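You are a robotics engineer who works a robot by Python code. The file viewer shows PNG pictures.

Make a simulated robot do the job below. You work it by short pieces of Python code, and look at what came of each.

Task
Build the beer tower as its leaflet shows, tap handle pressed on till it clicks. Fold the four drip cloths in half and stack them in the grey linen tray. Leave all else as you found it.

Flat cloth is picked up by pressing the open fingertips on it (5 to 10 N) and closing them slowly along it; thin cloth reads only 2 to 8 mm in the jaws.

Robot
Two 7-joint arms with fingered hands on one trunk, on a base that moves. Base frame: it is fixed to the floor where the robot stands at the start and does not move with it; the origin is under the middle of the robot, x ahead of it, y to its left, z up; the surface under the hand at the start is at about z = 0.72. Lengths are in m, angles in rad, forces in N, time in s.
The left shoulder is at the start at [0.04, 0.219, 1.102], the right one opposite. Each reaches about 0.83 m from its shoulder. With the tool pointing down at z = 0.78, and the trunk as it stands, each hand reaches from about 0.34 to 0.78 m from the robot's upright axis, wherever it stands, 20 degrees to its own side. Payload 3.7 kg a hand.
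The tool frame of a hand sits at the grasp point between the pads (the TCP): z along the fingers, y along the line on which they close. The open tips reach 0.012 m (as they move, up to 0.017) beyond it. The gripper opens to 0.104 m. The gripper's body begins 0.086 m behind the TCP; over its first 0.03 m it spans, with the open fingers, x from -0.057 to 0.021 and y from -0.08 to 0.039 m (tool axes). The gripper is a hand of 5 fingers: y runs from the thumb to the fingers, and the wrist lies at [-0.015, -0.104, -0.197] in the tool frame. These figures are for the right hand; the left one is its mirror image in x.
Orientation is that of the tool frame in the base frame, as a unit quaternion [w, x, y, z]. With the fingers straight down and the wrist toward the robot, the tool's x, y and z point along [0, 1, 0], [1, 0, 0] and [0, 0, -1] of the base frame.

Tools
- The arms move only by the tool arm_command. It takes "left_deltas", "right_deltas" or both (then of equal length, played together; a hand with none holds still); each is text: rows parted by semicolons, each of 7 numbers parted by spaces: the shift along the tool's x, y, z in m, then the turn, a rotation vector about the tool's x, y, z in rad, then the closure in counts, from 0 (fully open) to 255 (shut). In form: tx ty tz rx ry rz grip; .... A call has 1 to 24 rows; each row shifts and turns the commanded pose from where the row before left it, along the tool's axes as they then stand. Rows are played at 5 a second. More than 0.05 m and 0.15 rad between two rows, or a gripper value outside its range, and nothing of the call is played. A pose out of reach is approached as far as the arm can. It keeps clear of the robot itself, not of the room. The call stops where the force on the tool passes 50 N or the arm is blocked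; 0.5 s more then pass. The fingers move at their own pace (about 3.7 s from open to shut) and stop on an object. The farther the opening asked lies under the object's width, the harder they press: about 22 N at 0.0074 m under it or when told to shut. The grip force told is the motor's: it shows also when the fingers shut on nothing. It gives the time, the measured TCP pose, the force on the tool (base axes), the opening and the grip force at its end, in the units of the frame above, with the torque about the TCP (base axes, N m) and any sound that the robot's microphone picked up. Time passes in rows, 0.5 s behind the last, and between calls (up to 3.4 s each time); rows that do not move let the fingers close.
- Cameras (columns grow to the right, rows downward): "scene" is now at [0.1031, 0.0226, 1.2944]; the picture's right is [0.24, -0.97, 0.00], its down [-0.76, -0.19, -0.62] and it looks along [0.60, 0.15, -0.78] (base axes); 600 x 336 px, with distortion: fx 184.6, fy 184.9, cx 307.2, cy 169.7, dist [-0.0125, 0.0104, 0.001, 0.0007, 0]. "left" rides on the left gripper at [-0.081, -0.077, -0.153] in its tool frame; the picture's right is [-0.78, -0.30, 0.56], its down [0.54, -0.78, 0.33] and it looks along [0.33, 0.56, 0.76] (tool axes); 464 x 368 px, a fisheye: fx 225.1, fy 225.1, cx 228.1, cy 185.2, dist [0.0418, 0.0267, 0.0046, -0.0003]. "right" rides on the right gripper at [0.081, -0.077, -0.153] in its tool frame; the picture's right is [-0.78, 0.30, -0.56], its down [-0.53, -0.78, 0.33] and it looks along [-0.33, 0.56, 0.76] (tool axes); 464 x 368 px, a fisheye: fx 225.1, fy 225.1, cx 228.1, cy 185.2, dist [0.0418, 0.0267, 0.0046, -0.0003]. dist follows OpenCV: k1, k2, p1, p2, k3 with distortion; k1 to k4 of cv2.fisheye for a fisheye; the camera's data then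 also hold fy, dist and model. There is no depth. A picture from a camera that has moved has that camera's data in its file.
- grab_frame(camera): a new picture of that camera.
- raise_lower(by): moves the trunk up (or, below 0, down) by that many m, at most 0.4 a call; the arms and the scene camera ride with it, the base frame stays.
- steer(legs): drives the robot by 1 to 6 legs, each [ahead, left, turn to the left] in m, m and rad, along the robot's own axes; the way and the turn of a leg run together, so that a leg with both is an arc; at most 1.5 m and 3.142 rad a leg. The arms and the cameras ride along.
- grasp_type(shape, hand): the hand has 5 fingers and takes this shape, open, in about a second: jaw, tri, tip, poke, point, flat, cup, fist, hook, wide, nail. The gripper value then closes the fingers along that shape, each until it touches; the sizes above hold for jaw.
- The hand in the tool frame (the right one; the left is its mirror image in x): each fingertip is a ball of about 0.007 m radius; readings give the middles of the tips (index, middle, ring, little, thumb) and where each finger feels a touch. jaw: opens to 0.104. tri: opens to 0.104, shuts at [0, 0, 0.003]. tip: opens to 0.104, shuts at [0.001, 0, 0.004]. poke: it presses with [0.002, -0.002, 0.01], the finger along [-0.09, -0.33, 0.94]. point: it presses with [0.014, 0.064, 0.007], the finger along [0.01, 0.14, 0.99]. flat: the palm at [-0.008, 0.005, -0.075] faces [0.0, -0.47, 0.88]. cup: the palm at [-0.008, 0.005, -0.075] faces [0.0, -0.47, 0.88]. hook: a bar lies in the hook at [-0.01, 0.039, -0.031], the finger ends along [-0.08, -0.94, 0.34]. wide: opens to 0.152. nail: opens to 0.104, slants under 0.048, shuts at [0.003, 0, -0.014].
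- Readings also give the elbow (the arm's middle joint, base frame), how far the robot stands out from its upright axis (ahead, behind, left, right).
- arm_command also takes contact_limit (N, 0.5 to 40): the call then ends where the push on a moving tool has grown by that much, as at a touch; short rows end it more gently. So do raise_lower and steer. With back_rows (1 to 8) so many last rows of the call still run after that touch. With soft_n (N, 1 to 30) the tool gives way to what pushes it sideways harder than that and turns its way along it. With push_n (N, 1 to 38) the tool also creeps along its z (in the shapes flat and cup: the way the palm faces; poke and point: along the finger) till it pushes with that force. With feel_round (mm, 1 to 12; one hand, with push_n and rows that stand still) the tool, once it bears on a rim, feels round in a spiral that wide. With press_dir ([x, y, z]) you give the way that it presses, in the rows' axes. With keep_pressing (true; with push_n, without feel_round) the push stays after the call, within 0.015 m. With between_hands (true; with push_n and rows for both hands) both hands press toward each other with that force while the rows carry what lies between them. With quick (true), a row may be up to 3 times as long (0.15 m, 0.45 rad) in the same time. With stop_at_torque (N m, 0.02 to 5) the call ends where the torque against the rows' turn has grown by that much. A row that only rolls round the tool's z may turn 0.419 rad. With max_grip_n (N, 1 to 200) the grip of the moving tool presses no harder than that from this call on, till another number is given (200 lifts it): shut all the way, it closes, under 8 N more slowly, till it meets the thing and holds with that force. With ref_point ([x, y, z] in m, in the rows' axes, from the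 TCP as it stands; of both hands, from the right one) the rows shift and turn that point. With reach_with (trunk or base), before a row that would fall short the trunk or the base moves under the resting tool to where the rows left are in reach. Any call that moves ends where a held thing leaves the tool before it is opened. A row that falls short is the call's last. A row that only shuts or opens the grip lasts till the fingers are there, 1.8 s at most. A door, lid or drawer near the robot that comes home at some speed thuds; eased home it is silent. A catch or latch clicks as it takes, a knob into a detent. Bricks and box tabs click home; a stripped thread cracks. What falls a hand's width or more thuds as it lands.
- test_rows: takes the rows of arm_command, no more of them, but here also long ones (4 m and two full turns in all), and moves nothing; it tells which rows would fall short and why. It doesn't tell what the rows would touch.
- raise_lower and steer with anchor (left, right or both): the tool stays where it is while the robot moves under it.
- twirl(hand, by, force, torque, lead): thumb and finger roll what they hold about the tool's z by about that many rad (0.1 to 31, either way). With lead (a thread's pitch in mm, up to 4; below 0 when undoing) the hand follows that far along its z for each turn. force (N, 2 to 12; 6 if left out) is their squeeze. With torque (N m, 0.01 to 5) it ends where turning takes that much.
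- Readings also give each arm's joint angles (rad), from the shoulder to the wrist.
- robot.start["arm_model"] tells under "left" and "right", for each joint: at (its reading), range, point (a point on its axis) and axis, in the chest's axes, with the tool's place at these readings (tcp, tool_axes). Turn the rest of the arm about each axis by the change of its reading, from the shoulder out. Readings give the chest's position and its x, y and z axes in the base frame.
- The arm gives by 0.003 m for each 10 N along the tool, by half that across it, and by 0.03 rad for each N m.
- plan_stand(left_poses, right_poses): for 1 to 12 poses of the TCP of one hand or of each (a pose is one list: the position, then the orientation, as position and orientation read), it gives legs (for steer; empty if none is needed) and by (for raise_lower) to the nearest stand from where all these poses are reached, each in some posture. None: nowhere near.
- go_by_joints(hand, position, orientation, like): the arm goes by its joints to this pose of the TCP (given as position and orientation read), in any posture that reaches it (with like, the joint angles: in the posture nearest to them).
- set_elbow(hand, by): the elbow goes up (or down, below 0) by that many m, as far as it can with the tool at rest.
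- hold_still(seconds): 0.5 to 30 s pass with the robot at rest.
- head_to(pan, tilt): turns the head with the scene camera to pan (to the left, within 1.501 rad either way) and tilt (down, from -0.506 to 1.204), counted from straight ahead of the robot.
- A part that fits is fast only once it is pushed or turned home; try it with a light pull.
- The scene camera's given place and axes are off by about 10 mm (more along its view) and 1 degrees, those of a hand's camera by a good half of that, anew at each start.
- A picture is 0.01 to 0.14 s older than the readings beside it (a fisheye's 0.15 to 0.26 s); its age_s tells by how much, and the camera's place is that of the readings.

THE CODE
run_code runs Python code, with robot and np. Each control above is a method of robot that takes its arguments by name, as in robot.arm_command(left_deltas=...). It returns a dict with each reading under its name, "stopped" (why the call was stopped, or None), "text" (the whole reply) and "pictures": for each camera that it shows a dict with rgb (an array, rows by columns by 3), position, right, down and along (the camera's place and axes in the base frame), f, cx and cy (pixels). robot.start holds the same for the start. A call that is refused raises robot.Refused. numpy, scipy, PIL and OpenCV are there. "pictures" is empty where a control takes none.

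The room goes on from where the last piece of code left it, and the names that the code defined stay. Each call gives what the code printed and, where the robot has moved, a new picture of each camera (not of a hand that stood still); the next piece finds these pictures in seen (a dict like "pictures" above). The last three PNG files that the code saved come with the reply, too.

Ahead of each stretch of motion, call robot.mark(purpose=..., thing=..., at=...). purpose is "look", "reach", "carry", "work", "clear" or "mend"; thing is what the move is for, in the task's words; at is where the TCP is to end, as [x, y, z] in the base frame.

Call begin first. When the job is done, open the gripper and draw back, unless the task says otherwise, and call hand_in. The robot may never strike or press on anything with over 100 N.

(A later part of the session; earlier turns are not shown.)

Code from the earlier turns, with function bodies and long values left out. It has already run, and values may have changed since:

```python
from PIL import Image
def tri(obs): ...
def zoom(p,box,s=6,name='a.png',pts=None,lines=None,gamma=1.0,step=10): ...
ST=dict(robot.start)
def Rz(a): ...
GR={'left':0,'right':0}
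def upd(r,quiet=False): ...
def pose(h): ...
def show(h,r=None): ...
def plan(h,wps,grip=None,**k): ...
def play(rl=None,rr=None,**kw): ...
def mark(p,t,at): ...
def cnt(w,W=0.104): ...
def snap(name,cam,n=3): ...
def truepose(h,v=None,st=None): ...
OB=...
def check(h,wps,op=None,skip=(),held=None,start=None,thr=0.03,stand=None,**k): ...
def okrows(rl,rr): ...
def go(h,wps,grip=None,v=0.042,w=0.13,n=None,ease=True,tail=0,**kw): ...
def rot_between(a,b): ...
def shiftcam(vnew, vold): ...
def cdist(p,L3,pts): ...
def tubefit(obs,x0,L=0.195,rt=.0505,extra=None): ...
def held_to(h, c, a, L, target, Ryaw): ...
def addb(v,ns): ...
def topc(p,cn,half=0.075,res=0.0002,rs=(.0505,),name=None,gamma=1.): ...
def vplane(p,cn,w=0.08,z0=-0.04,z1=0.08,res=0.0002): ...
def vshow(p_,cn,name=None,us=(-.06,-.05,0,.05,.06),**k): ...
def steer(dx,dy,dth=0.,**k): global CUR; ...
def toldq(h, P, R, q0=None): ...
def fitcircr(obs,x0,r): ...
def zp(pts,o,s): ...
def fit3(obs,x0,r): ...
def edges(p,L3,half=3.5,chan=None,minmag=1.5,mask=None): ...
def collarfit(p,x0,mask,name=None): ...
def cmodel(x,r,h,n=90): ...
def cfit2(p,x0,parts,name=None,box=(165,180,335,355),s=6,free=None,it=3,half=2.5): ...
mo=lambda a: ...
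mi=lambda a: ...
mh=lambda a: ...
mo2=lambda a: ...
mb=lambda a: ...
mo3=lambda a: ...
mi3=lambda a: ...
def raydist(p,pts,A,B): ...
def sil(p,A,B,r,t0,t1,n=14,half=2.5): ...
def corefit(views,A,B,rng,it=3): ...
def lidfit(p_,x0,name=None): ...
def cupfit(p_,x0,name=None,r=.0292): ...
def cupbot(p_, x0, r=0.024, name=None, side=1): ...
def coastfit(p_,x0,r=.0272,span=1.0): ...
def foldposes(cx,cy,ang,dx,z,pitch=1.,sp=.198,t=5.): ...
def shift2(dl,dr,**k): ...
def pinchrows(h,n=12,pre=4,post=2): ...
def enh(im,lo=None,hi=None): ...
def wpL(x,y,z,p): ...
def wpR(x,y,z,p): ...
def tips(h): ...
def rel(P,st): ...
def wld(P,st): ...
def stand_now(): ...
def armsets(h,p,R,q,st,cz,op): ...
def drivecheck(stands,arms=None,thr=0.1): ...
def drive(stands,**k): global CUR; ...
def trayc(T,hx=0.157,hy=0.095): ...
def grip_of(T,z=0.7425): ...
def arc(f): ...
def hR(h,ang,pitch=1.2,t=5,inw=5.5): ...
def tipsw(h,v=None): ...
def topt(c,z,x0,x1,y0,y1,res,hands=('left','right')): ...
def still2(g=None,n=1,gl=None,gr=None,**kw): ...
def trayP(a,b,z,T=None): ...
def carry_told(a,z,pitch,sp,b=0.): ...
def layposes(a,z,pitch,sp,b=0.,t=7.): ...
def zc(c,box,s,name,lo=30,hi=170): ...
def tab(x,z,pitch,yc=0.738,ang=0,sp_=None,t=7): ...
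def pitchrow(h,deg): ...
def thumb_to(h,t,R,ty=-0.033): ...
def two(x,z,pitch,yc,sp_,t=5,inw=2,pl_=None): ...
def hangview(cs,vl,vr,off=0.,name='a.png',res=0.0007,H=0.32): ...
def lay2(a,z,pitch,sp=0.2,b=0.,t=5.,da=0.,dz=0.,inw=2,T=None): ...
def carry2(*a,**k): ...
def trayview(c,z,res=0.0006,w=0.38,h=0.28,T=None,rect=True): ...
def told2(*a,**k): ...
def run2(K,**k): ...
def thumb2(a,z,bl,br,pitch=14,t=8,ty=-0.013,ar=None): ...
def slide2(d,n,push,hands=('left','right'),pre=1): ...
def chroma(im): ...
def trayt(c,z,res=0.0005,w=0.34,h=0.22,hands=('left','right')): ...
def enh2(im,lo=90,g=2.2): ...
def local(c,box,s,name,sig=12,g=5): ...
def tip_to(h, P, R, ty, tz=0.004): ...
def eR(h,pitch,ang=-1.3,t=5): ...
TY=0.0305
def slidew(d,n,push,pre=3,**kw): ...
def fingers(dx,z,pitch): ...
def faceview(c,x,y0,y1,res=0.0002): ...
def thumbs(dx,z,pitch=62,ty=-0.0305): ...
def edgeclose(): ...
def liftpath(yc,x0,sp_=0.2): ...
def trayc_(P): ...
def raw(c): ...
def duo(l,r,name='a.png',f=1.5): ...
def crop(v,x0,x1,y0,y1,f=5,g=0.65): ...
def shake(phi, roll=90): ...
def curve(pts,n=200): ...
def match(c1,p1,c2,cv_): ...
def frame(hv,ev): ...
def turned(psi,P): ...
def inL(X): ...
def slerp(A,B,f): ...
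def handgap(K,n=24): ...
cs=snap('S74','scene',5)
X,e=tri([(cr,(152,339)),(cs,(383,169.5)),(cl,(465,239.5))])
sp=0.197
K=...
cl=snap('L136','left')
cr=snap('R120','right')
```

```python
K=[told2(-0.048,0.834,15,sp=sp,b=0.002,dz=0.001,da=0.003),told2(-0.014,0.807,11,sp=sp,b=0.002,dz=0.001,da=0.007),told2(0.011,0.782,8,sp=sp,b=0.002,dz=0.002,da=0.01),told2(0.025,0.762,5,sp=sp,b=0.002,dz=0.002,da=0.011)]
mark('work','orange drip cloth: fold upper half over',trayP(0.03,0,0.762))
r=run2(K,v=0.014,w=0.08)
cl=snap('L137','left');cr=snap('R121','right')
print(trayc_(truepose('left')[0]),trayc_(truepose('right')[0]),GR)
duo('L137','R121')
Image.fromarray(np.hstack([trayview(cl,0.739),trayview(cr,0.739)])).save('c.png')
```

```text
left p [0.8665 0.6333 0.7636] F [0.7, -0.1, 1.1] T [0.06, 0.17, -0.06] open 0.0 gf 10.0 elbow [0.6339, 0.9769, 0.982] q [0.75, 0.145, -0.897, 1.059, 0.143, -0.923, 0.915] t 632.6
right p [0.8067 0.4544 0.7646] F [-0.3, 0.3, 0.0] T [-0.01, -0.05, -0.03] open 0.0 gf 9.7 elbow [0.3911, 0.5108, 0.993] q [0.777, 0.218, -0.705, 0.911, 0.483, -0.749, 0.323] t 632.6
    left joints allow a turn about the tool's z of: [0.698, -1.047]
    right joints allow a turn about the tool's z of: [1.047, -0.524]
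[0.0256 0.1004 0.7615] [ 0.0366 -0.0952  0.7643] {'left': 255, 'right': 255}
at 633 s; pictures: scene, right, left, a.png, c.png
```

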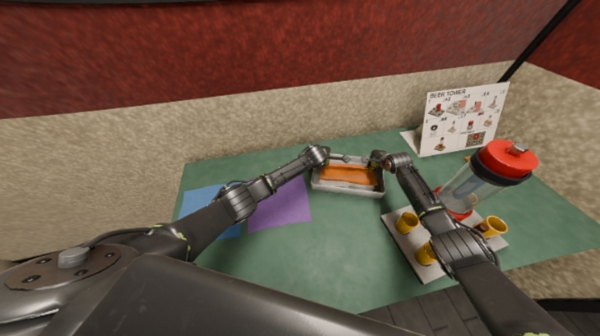

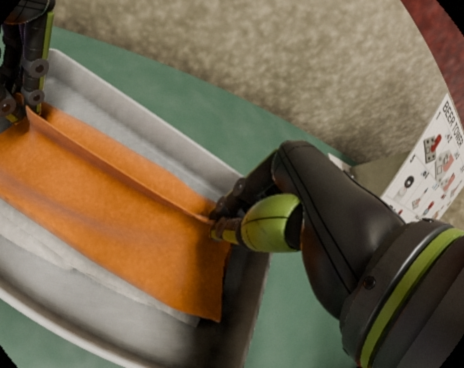

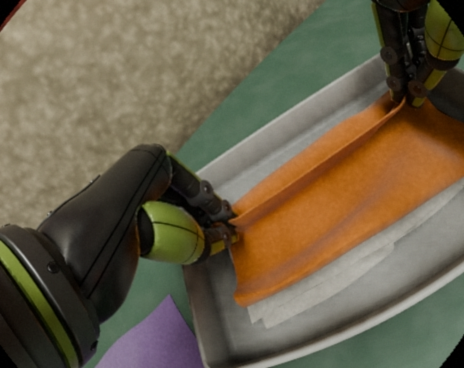

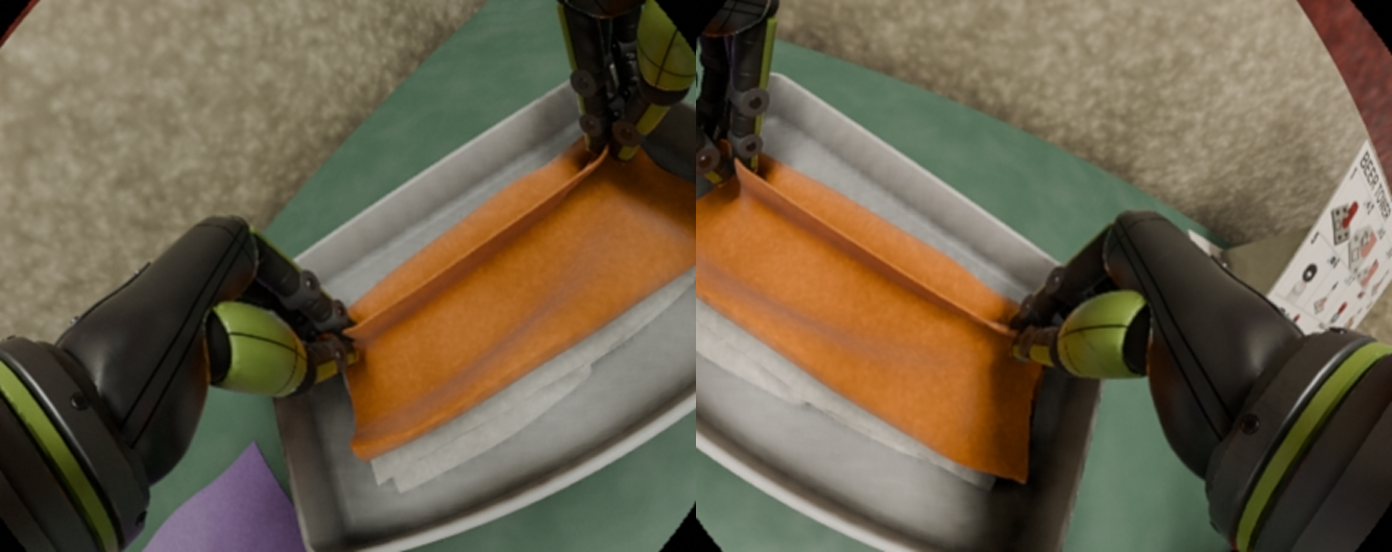

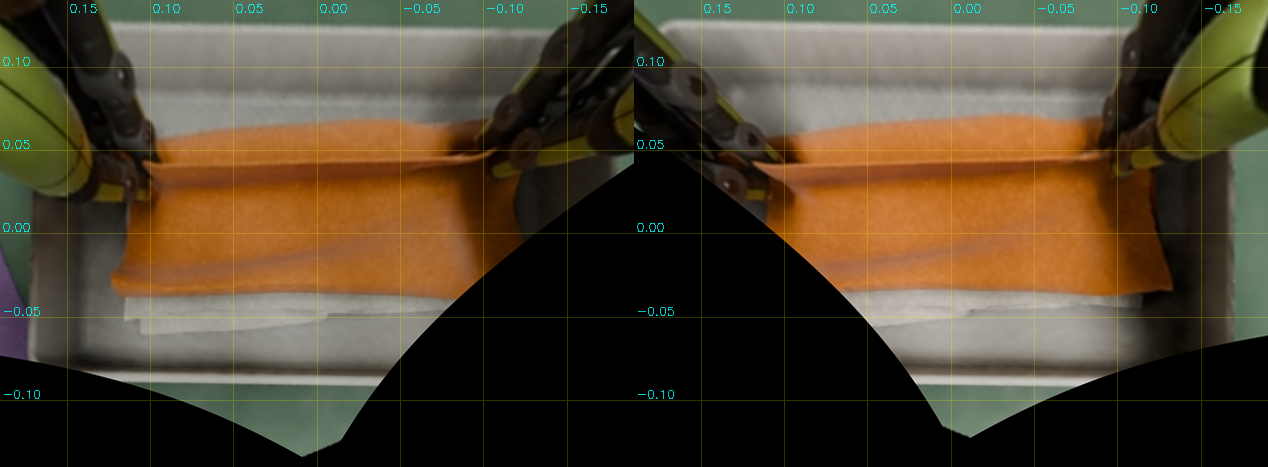

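```python
mark('clear','orange drip cloth',trayP(0.04,-0.105,0.785))
r=play(None,['0 0 0 0 0 0 %d'%cnt(0.028)]*2);
r=go('right',[told2(0.029,0.772,5,sp=sp+0.016,b=0.002,dz=0.002,da=0.011)['right'],told2(0.034,0.788,6,sp=sp+0.03,b=0.002,dz=0.002,da=0.011)['right']],v=0.008)
cl=snap('L138','left');cr=snap('R122','right')
duo('L138','R122')
Image.fromarray(np.hstack([crop('L138',364,464,40,160,6),crop('R122',170,290,170,290,6)])).save('b.png')
```

```text
right p [0.8082 0.4357 0.7891] F [-0.4, -0.1, -0.2] T [0.01, -0.04, -0.02] open 0.03 gf 0.0 elbow [0.3892, 0.5, 1.0002] q [0.801, 0.251, -0.686, 0.946, 0.513, -0.785, 0.302] t 635.7
    right joints allow a turn about the tool's z of: [1.222, -0.698]
at 636 s; pictures: scene, right, a.png, b.png
```

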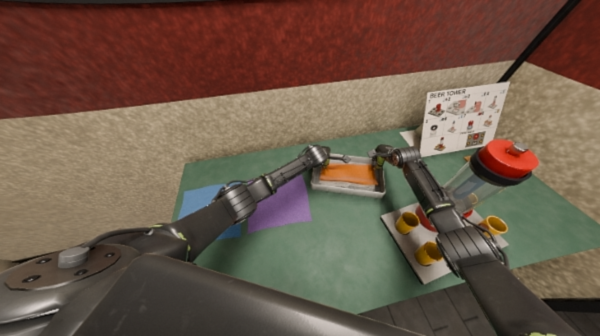

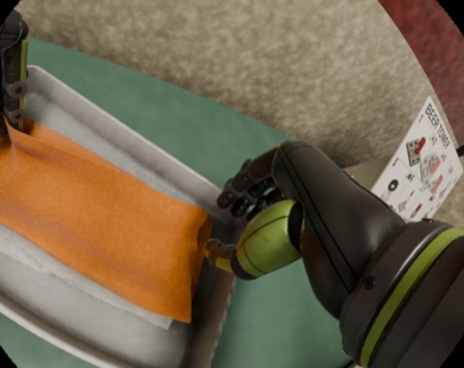

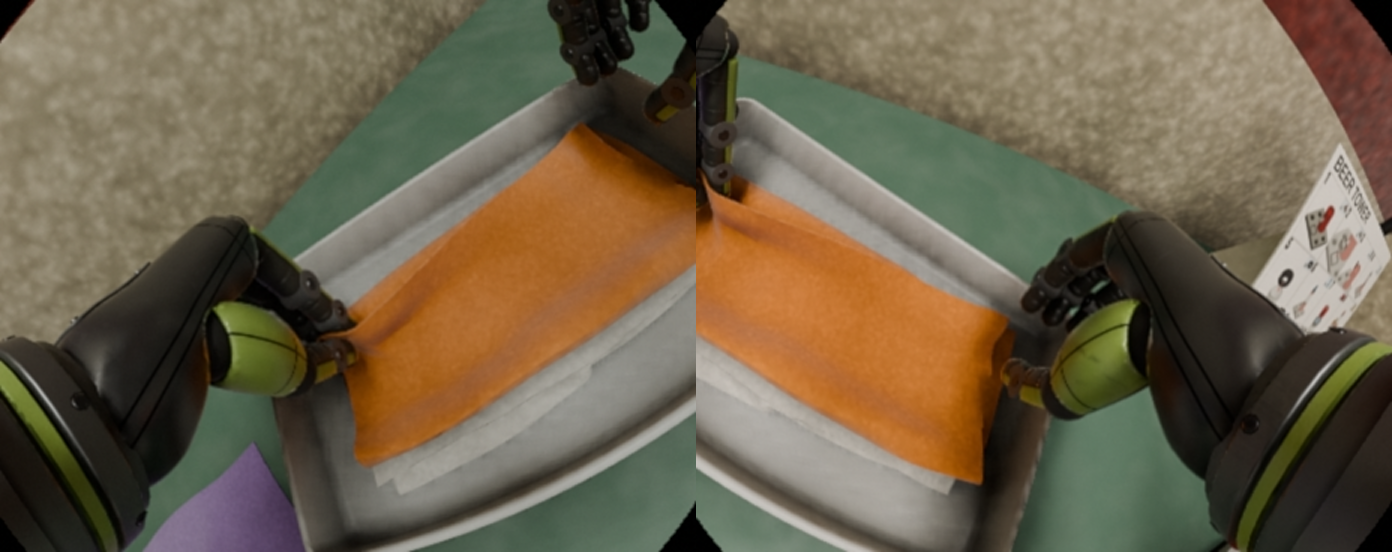

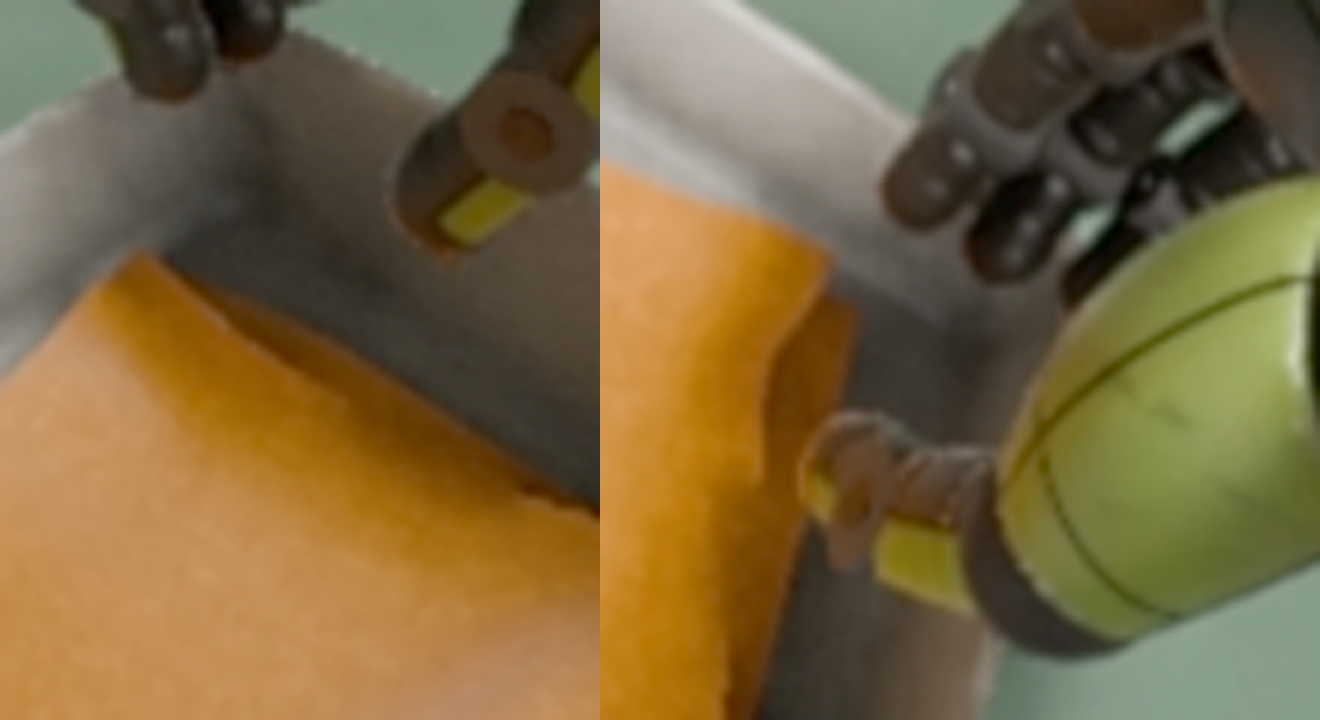

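```python
mark('clear','orange drip cloth',trayP(0.036,0.105,0.79))
r=play(['0 0 0 0 0 0 %d'%cnt(0.028)]*2,None);
r=go('left',[told2(0.031,0.772,5,sp=sp+0.006,b=0.002)['left'],told2(0.037,0.792,6,sp=sp+0.016,b=0.002)['left']],v=0.008)
cl=snap('L139','left');cr=snap('R123','right')
duo('L139','R123')
Image.fromarray(np.hstack([trayview(cl,0.741),trayview(cr,0.741)])).save('c.png')
```

```text
left p [0.88   0.6371 0.7939] F [0.4, 0.3, 1.4] T [0.06, 0.15, -0.07] open 0.0275 gf 0.1 elbow [0.6441, 0.9832, 0.9891] q [0.778, 0.175, -0.878, 1.124, 0.166, -0.976, 0.887] t 638.5
    left joints allow a turn about the tool's z of: [1.222, -1.047]
at 639 s; pictures: scene, left, a.png, c.png
```

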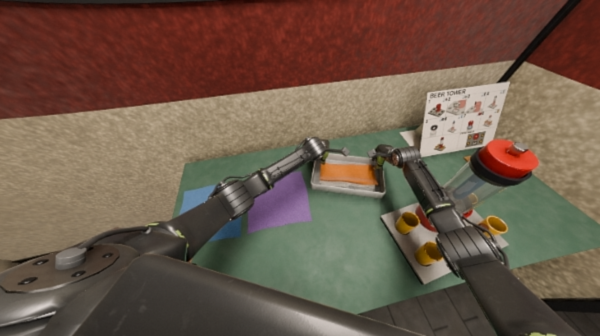

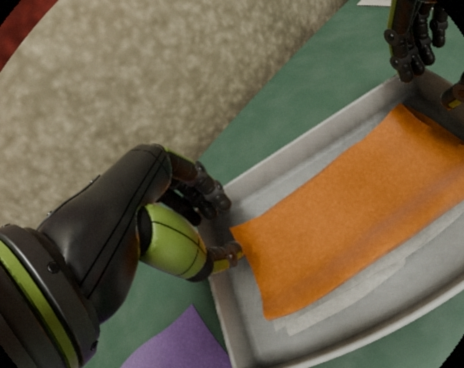

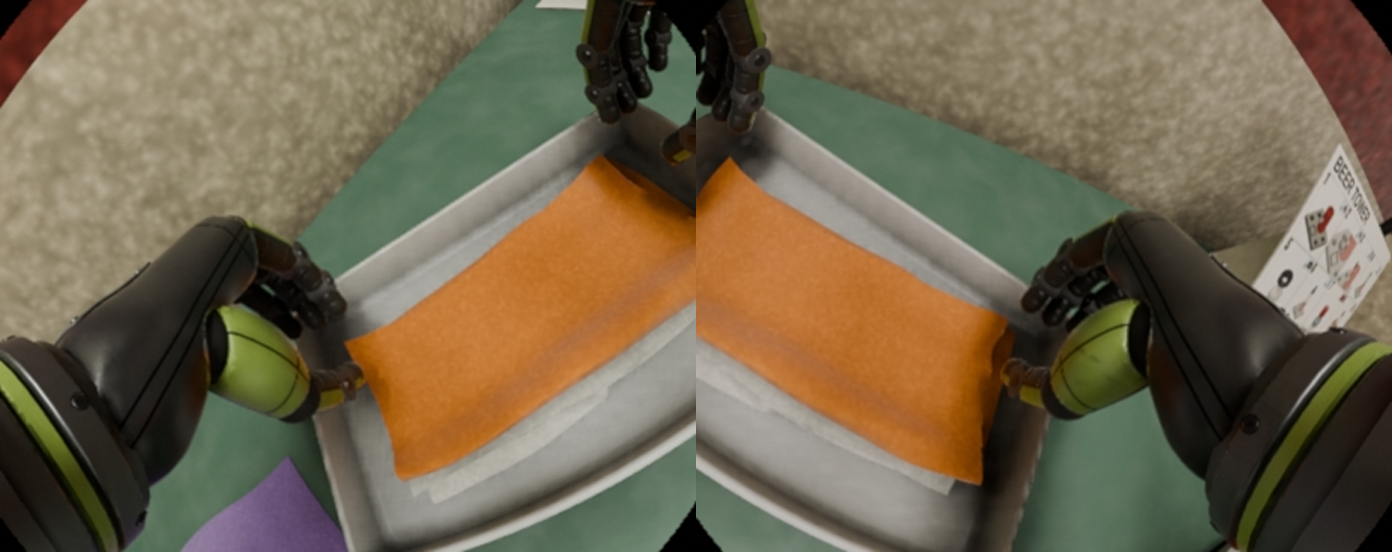

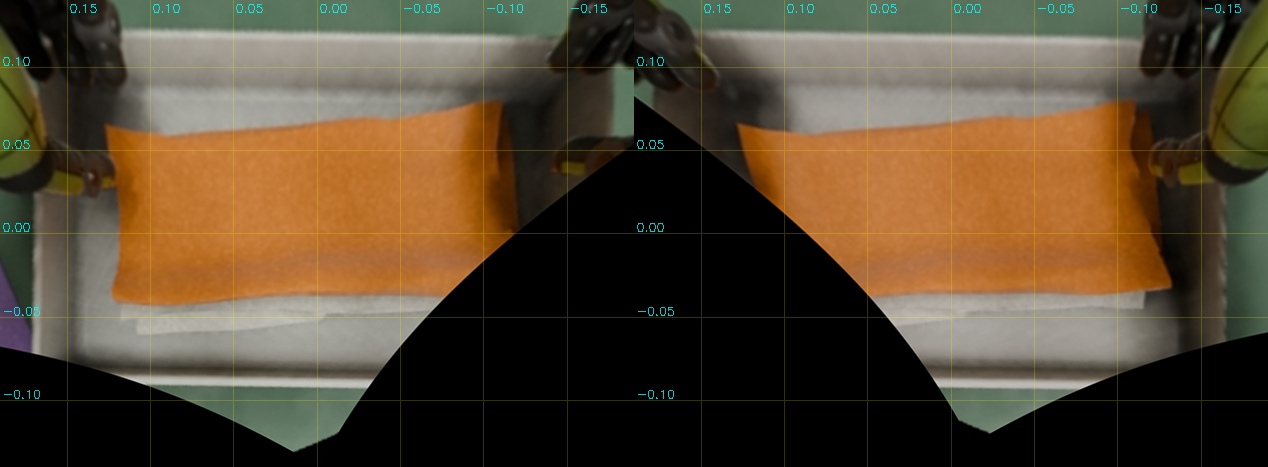

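```python
X,e=tri([(cl,(400.5,104)),(cr,(207,213))]);print('far right corner',trayc_(X),e)
X,e=tri([(cl,(230,228)),(cr,((730-696)/1.5,157/1.5))]);print('far left corner',trayc_(X),e)
PS=(0.01,0.88,0.)
def hover(st,xy,z,pitch=-3,ang=-2.3):
    # poses (true) that, after the drive to st, put the fingertip rows at xy
    s0=stand_now();o={}
    for h in xy:
        R=eR(h,pitch,ang);P=np.array([*xy[h],z])-R@[0,TY,0.004]
        o[h]=toldq(h,wld(rel(P,st),s0),Rz(s0[2]-st[2])@R)
    return o
XY={'left':(0.675,0.983),'right':(0.667,0.782)}
H=hover(PS,XY,0.815)
print({h:trayc_(H[h][0]) for h in H})
A={}
for h in H:
    mid=(pose(h)[0]+[0,0,0.02],pose(h)[1]);A[h]=check(h,[H[h]],thr=0.08)
drivecheck([PS],A)
print(OB.keys())
```

```text
far right corner [ 0.0772 -0.1086  0.7426] [0.0005, 0.0005]
far left corner [0.0645 0.1256 0.742 ] [0.0007, 0.0007]
{'left': array([0.0328, 0.1372, 0.8216]), 'right': array([ 0.0052, -0.0577,  0.8207])}
left n 3 ik err 0.0 q [ 0.89  0.28 -0.89  1.13  0.54 -1.07  0.6 ] elbow [0.676 1.    1.019] {'hand-table': (0.058, 0)}
right n 4 ik err 0.0 q [ 0.81  0.22 -0.75  1.17  0.38 -1.16  0.65] elbow [0.399 0.507 0.998] {'hand-table': (0.055, 0), 'arm-tube': (0.054, 0), 'arm-collar': (0.064, 0), 'arm-lid': (0.08, 0)}
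{'left-hand-table': (0.086, np.float64(1.0)), 'right-hand-table': (0.085, np.float64(1.0)), 'right-arm-tube': (0.094, np.float64(0.0)), 'right-arm-collar': (0.091, np.float64(0.0))}
dict_keys(['tube', 'holder', 'base', 'table', 'tap0', 'tap1', 'tap2', 'tap3', 'handle', 'collar', 'knob', 'lid', 'cupA', 'cupD', 'cupB', 'cupC'])
at 639 s; pictures: none, as the robot has not moved
```

```python
mark('reach','purple drip cloth',(0.64,0.88,0.815))
r=run2([H],gl=cnt(0.046),gr=cnt(0.046),v=0.02)
drive([PS]);upd(robot.hold_still(seconds=0.6))
cl=snap('L140','left');cr=snap('R124','right');cs=snap('S75','scene')
print(truepose('left')[0],truepose('right')[0],ST['chest position'])
duo('L140','R124')
Image.fromarray(np.hstack([topt(c,0.7215,0.58,0.95,0.70,1.06,0.0006) for c in (cl,cr)])).save('b.png')
```

```text
left p [0.8901 0.669  0.8219] F [0.2, -0.3, 0.8] T [0.1, 0.07, -0.02] open 0.0447 gf 0.1 elbow [0.6722, 0.9999, 1.0167] q [0.881, 0.269, -0.871, 1.129, 0.522, -1.084, 0.593] t 640.2
right p [0.7908 0.4999 0.82  ] F [-0.5, -0.1, -0.1] T [0.01, -0.06, -0.01] open 0.045 gf 0.1 elbow [0.397, 0.5139, 0.9959] q [0.796, 0.202, -0.719, 1.176, 0.356, -1.173, 0.63] t 640.2
    left joints allow a turn about the tool's z of: [1.047, -1.222]
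    right joints allow a turn about the tool's z of: [1.222, -1.222]
[[-0.267 -0.067  0.491]]
robot [ 0.0122  0.8805 -0.3438] t 642.7 []
[0.6487 0.9835 0.8205] [0.6394 0.7801 0.8204] [0.0169, 0.8812, 1.2035]
at 643 s; pictures: scene, right, left, a.png, b.png
```

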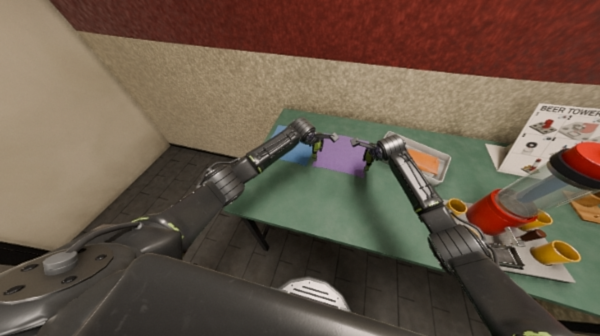

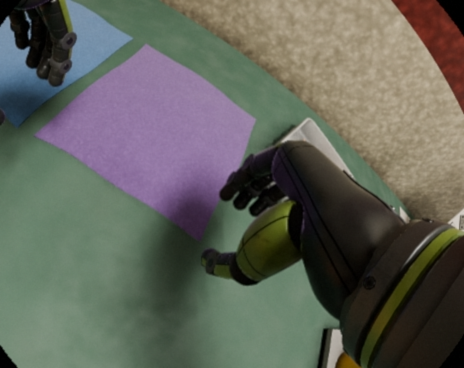

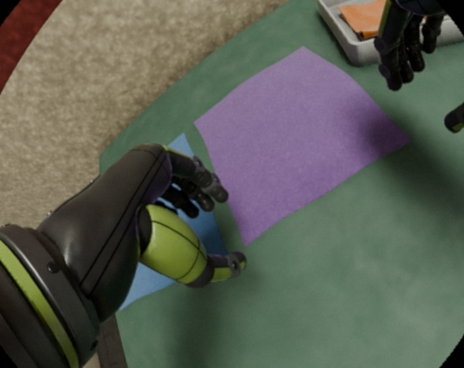

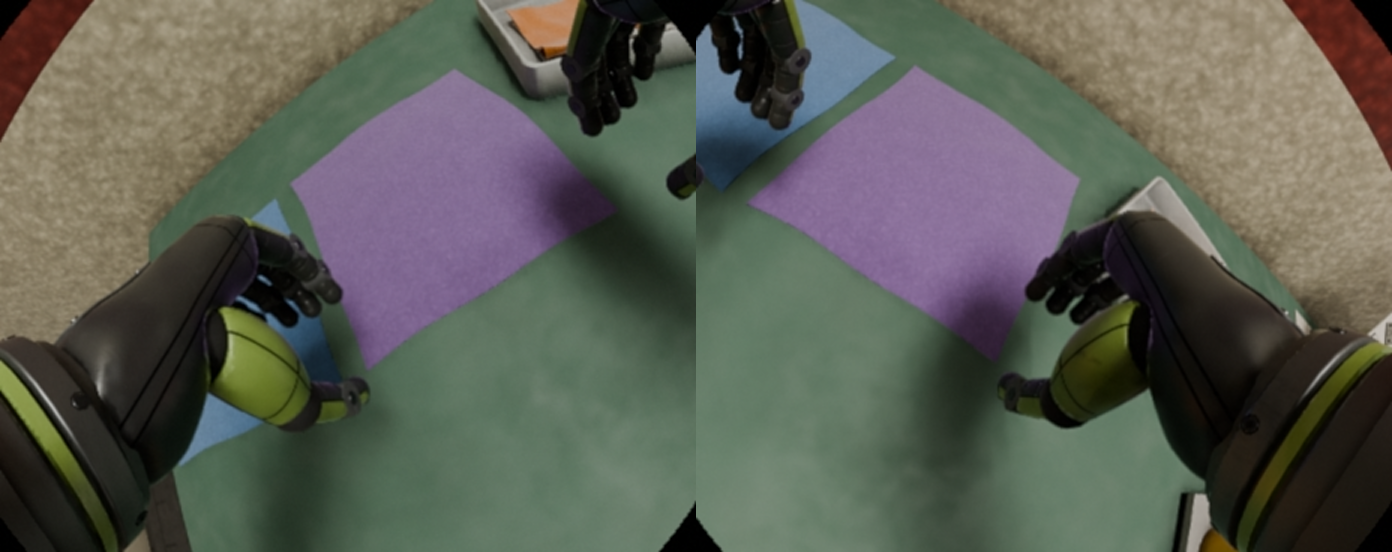

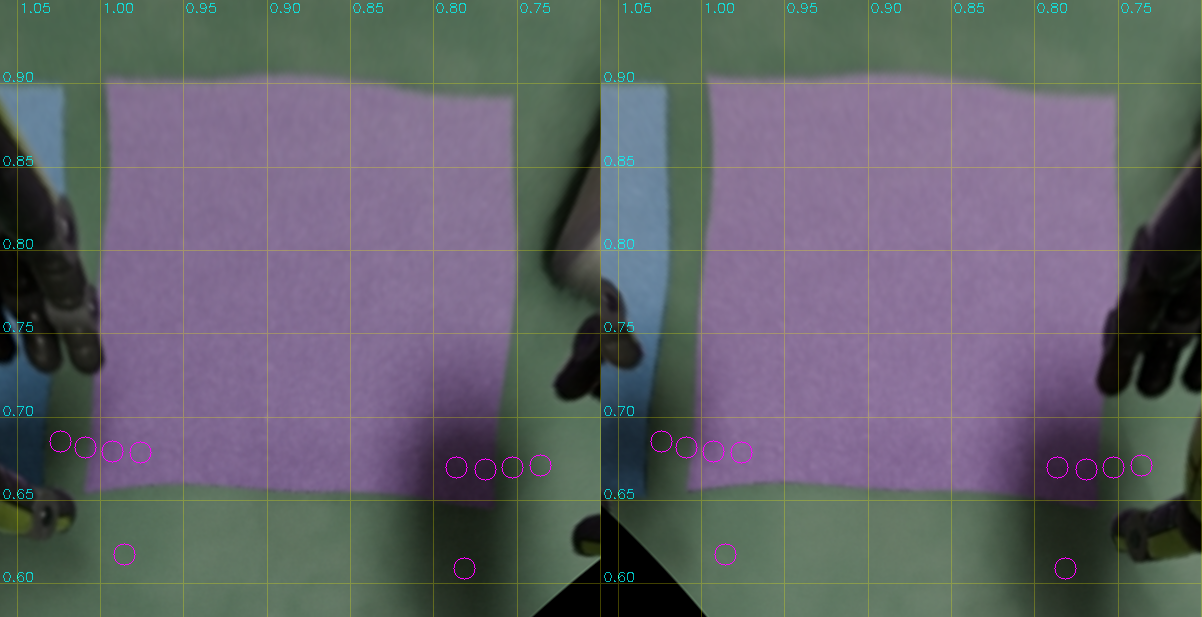

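```python
XY={'left':(0.6795,0.987),'right':(0.6705,0.785)}
G={h:tip_to(h,(*XY[h],0.7305),eR(h,-3,-2.3),TY) for h in XY}
mark('reach','purple drip cloth',(0.645,0.886,0.735))
r=run2([G],v=0.018)
r=still2(n=4,push_n=4)
print([tipsw(h).round(4) for h in XY])
mark('work','purple drip cloth: draw its hem over the table edge',(0.31,0.886,0.735))
r=slidew({'left':(-0.09,0,0),'right':(-0.088,0,0)},8,4.0,pre=1)
cl=snap('L141','left');cr=snap('R125','right')
duo('L141','R125')
Image.fromarray(np.hstack([topt(c,0.7215,0.50,0.87,0.70,1.06,0.0006) for c in (cl,cr)])).save('b.png')
```

```text
left p [0.6502 0.9837 0.7372] F [0.5, -0.1, 1.2] T [0.06, 0.14, -0.03] open 0.0447 gf 0.0 elbow [0.2931, 1.1428, 0.999] q [0.822, 0.187, -0.876, 0.859, 0.496, -0.833, 0.531] t 645.2
right p [0.6404 0.7869 0.7363] F [0.0, -0.1, 0.1] T [0.02, 0.01, -0.01] open 0.045 gf 0.0 elbow [0.2792, 0.6349, 0.9829] q [0.75, 0.126, -0.737, 0.913, 0.302, -0.92, 0.611] t 645.2
    left joints allow a turn about the tool's z of: [0.524, -0.873]
    right joints allow a turn about the tool's z of: [0.873, -0.873]
left p [0.6493 0.9839 0.7344] F [0.5, -0.1, 1.2] T [0.05, 0.1, -0.02] open 0.0447 gf 0.0 elbow [0.2919, 1.1419, 0.9989] q [0.819, 0.185, -0.876, 0.85, 0.496, -0.824, 0.529] t 646.4
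right p [0.6412 0.7872 0.7345] F [-0.6, -0.3, 4.0] T [-0.03, -0.16, -0.02] open 0.0457 gf 0.0 elbow [0.2791, 0.6358, 0.9831] q [0.75, 0.12, -0.738, 0.901, 0.297, -0.906, 0.611] t 646.4
    left_mean force: [0.43, 0.0, 1.08]
    right_mean force: [-0.14, -0.16, 2.47]
    left joints allow a turn about the tool's z of: [0.524, -0.873]
    right joints allow a turn about the tool's z of: [0.873, -0.698]
[array([[0.6785, 0.9809, 0.7279],
       [0.6789, 0.9978, 0.7266],
       [0.6814, 1.0142, 0.7285],
       [0.6848, 1.0291, 0.7388],
       [0.6176, 0.9903, 0.7318]]), array([[0.6708, 0.7913, 0.7301],
       [0.6697, 0.7742, 0.729 ],
       [0.6712, 0.7578, 0.7304],
       [0.6723, 0.741 , 0.7411],
       [0.6101, 0.7865, 0.7333]])]
left p [0.56   0.9843 0.7339] F [1.7, 0.4, 4.5] T [0.06, -0.02, -0.03] open 0.0457 gf 0.1 elbow [0.2298, 1.1991, 0.9592] q [0.579, 0.365, -0.869, 1.374, 0.33, -1.009, 0.742] t 648.7
right p [0.5535 0.7875 0.7356] F [1.7, -0.1, 4.3] T [-0.01, -0.23, 0.03] open 0.0462 gf 0.0 elbow [0.212, 0.59, 0.9391] q [0.496, 0.267, -0.735, 1.398, 0.188, -1.094, 0.75] t 648.7
    left joints allow a turn about the tool's z of: [1.571, -1.745]
    right joints allow a turn about the tool's z of: [1.571, -1.745]
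at 649 s; pictures: scene, right, left, a.png, b.png
```

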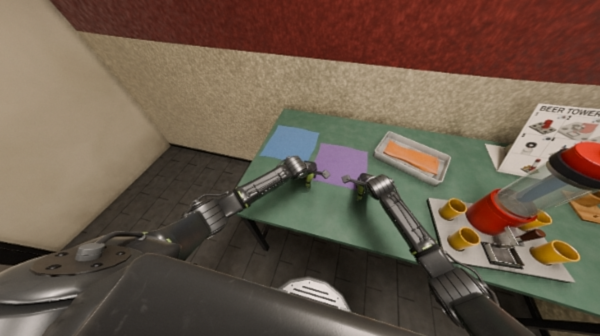

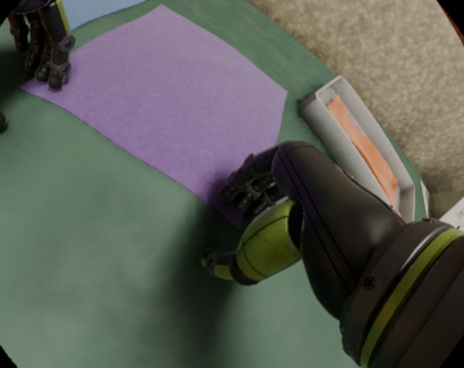

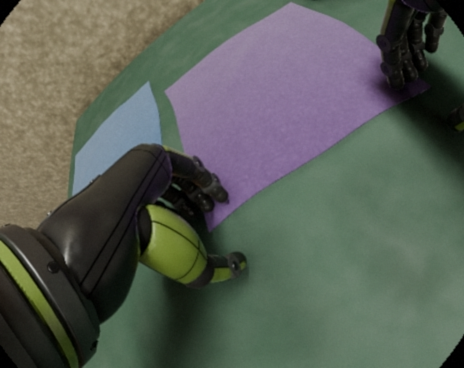

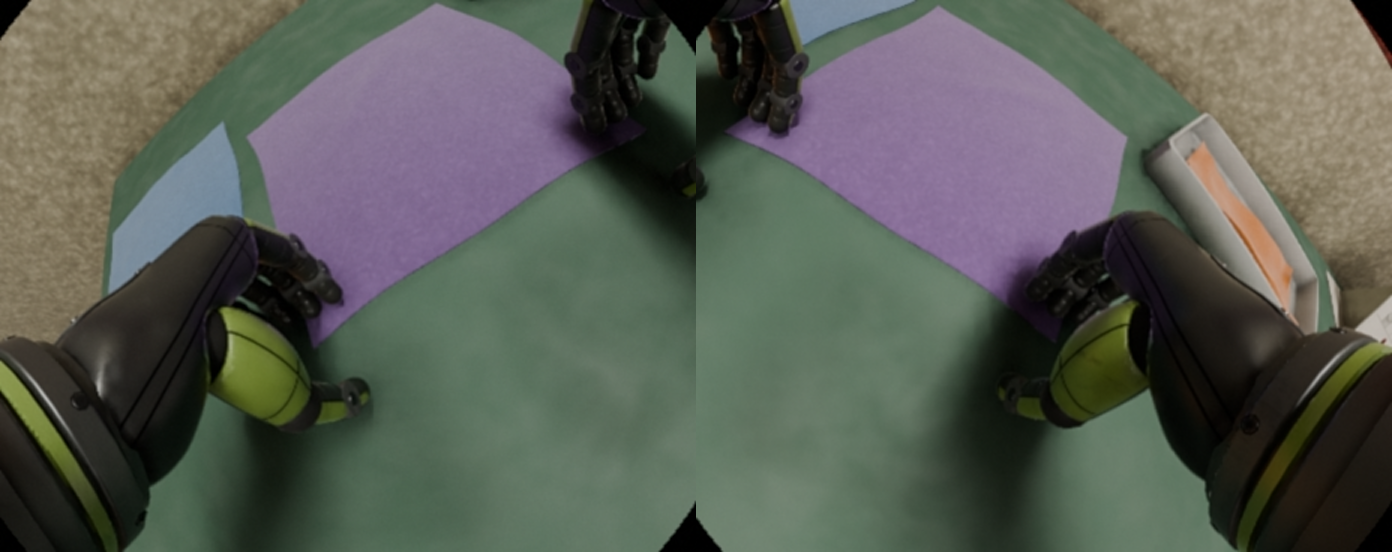

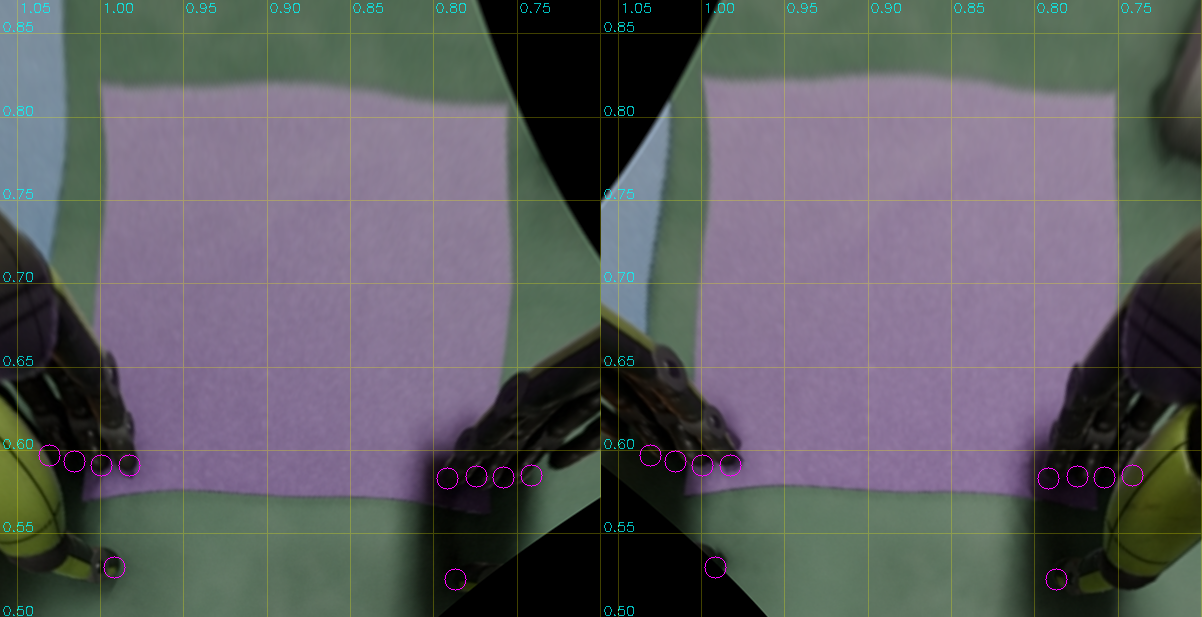

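```python
XE={'left':0.3428,'right':0.339}
d={h:(XE[h]+0.0035-tipsw(h)[:2,0].mean(),0,0) for h in XE};print(d)
rows={h:plan(h,[(pose(h)[0]+d[h],pose(h)[1])],n=18,ease=False) for h in d};okrows(rows['left'],rows['right'])
r=slidew(d,18,4.0,pre=1)
cl=snap('L142','left');cr=snap('R126','right')
duo('L142','R126')
print([tipsw(h).round(4) for h in XY])
Image.fromarray(np.hstack([topt(c,0.7215,0.28,0.62,0.72,1.06,0.0006) for c in (cl,cr)])).save('b.png')
def bright(im,g=0.6): return (255*(im/255.)**g).astype(np.uint8)
Image.fromarray(bright(np.vstack([np.hstack([topt(c,0.7215,0.30,0.37,0.92,1.04,0.0002) for c in (cl,cr)]),np.hstack([topt(c,0.7215,0.30,0.37,0.73,0.85,0.0002) for c in (cl,cr)])]))).save('c.png')
```

```text
{'left': (np.float64(-0.24436606559822488), 0, 0), 'right': (np.float64(-0.24104027839097286), 0, 0)}
left p [0.3144 0.9864 0.7354] F [1.0, 0.2, 1.5] T [0.04, 0.08, -0.01] open 0.0457 gf 0.2 elbow [0.0629, 1.2729, 0.938] q [-0.014, 0.627, -0.901, 2.152, -0.101, -1.22, 1.051] t 653.0
right p [0.3098 0.7876 0.7364] F [0.8, 0.1, 1.8] T [-0.05, -0.14, -0.03] open 0.0457 gf 0.0 elbow [0.0312, 0.526, 0.917] q [-0.122, 0.485, -0.799, 2.149, -0.199, -1.276, 0.993] t 653.0
    left joints allow a turn about the tool's z of: [5.061, -1.396]
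    right joints allow a turn about the tool's z of: [1.222, -5.236]
[array([[0.3458, 0.9841, 0.7281],
       [0.3463, 1.0002, 0.7277],
       [0.3489, 1.0173, 0.7292],
       [0.3524, 1.0321, 0.7397],
       [0.285 , 0.9938, 0.7319]]), array([[0.3396, 0.7918, 0.7327],
       [0.3391, 0.7757, 0.7311],
       [0.3401, 0.7583, 0.7328],
       [0.3413, 0.7415, 0.7435],
       [0.2789, 0.7868, 0.7357]])]
at 653 s; pictures: scene, right, left, a.png, b.png, c.png
```

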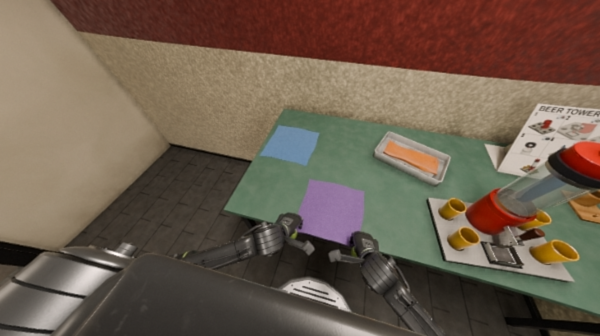

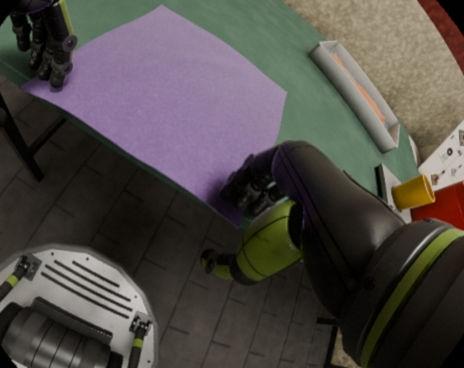

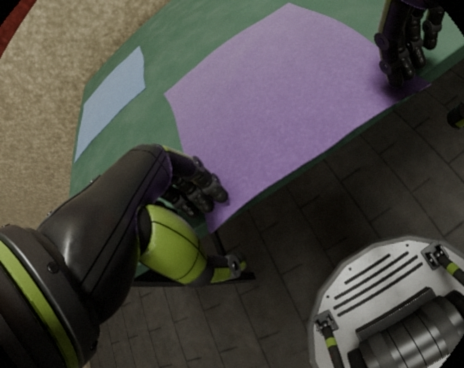

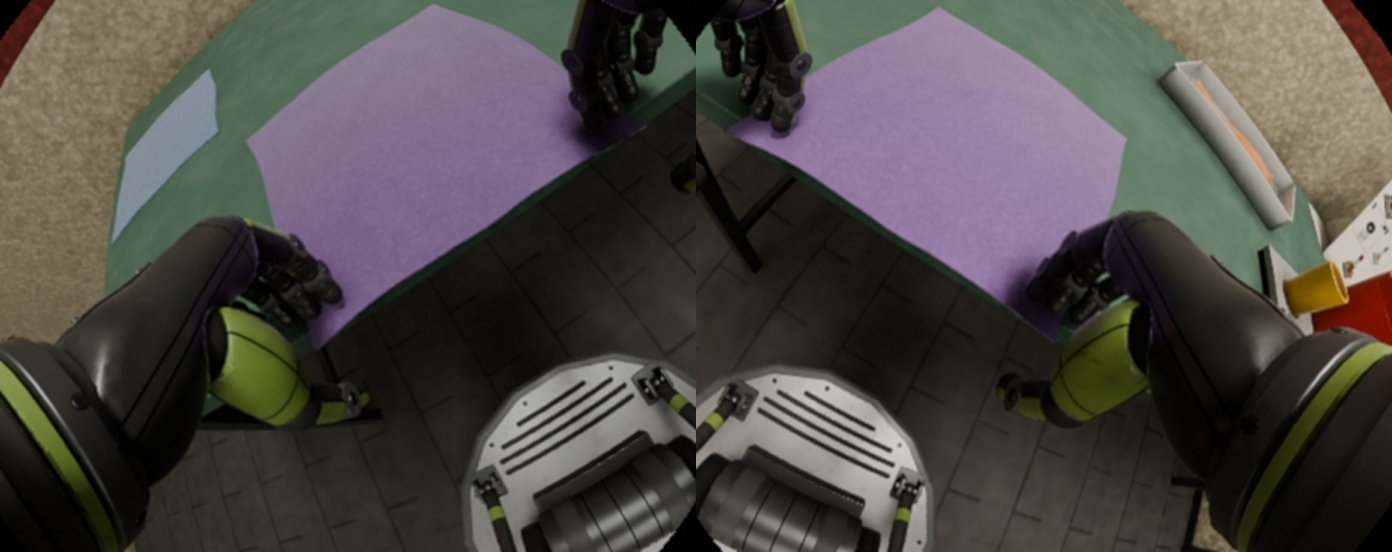

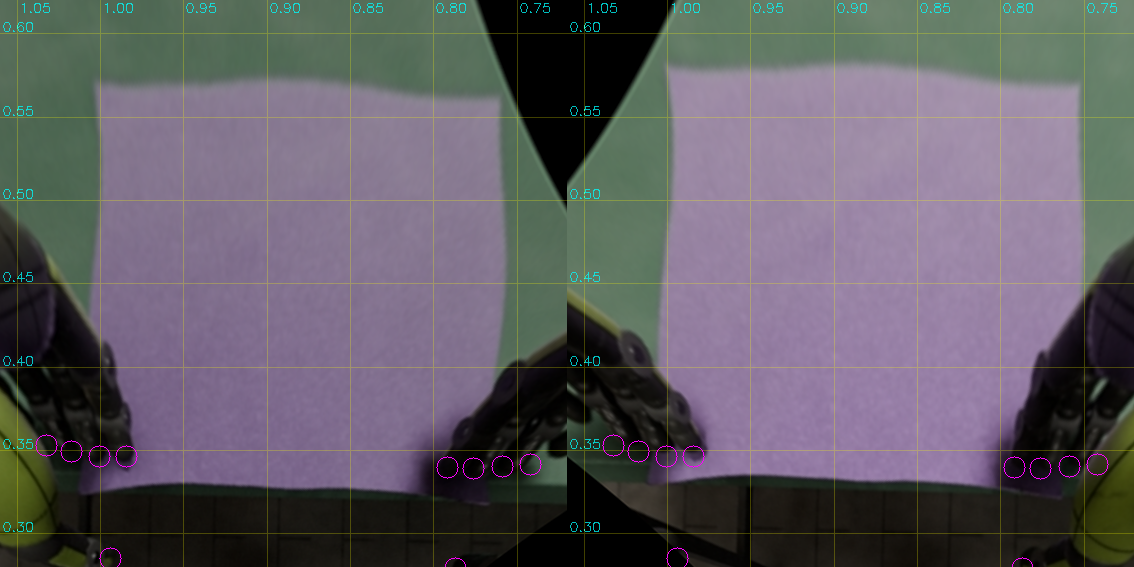

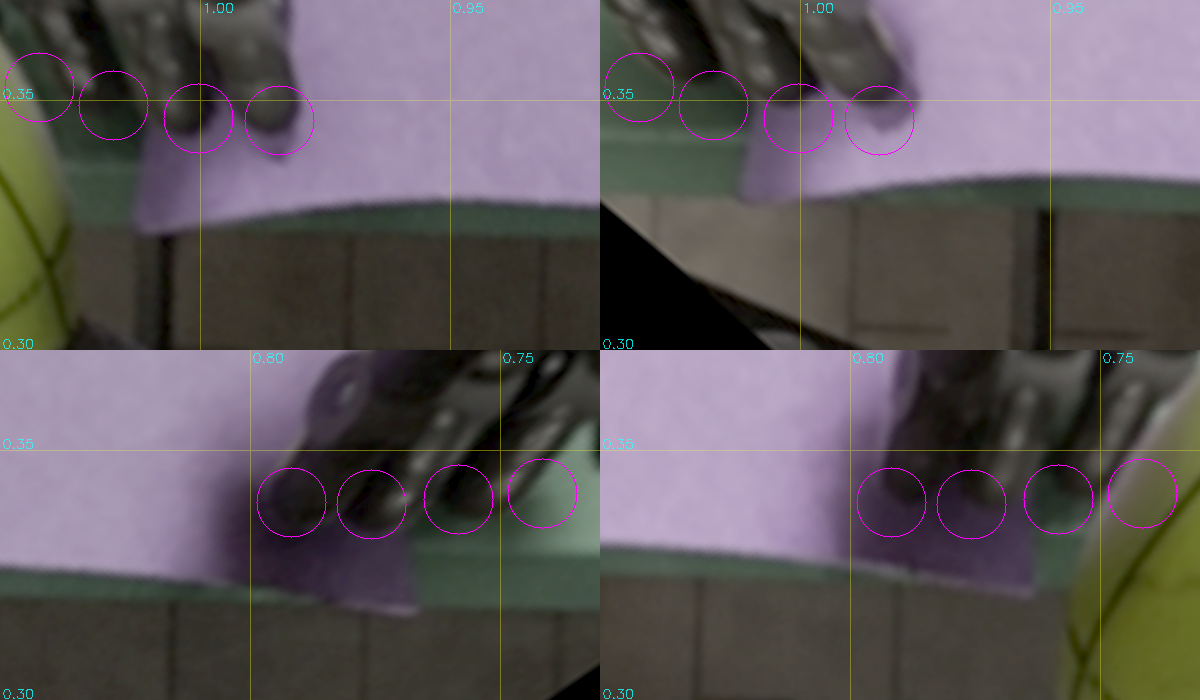

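```python
def nudge(d,n=4):
    rows={}
    for h in d:
        R=pose(h)[1];v=R.T@np.array([d[h][0],0,0])/n;w=R.T@np.array([0,0,d[h][1]])
        rows[h]=['%.5f %.5f %.5f 0 0 0 %d'%(*(w*0.6),GR[h])]+['%.5f %.5f %.5f 0 0 0 %d'%(*(v+w*0.4/n),GR[h])]*n
    r=play(rows['left'],rows['right']);show('left');show('right',r);return r
r=nudge({'left':(-0.008,-0.0012),'right':(-0.010,-0.0018)})
cl=snap('L143','left');cr=snap('R127','right')
print([tipsw(h).round(4) for h in XY])
Image.fromarray(bright(np.vstack([np.hstack([topt(c,0.7215,0.30,0.37,0.92,1.04,0.0002) for c in (cl,cr)]),np.hstack([topt(c,0.7215,0.30,0.37,0.73,0.85,0.0002) for c in (cl,cr)])]))).save('c.png')
```

```text
left p [0.3066 0.986  0.7348] F [0.7, 0.0, 2.1] T [0.03, 0.11, -0.03] open 0.0457 gf 0.1 elbow [0.057, 1.2749, 0.9391] q [-0.035, 0.632, -0.904, 2.166, -0.122, -1.218, 1.061] t 655.1
right p [0.3015 0.7872 0.7333] F [-0.9, 0.3, 0.6] T [0.01, -0.08, -0.02] open 0.0455 gf 0.1 elbow [0.024, 0.5249, 0.9188] q [-0.147, 0.49, -0.803, 2.154, -0.218, -1.265, 1.004] t 655.1
    left joints allow a turn about the tool's z of: [5.236, -1.396]
    right joints allow a turn about the tool's z of: [1.222, -5.236]
[array([[0.338 , 0.9837, 0.7274],
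       [0.3365, 1.0001, 0.7275],
       [0.3411, 1.0169, 0.7285],
       [0.3446, 1.0317, 0.7389],
       [0.2772, 0.9934, 0.7312]]), array([[0.3313, 0.7914, 0.7295],
       [0.3301, 0.7738, 0.7275],
       [0.3318, 0.758 , 0.7297],
       [0.333 , 0.7411, 0.7403],
       [0.2706, 0.7864, 0.7327]])]
at 655 s; pictures: scene, right, left, c.png
```

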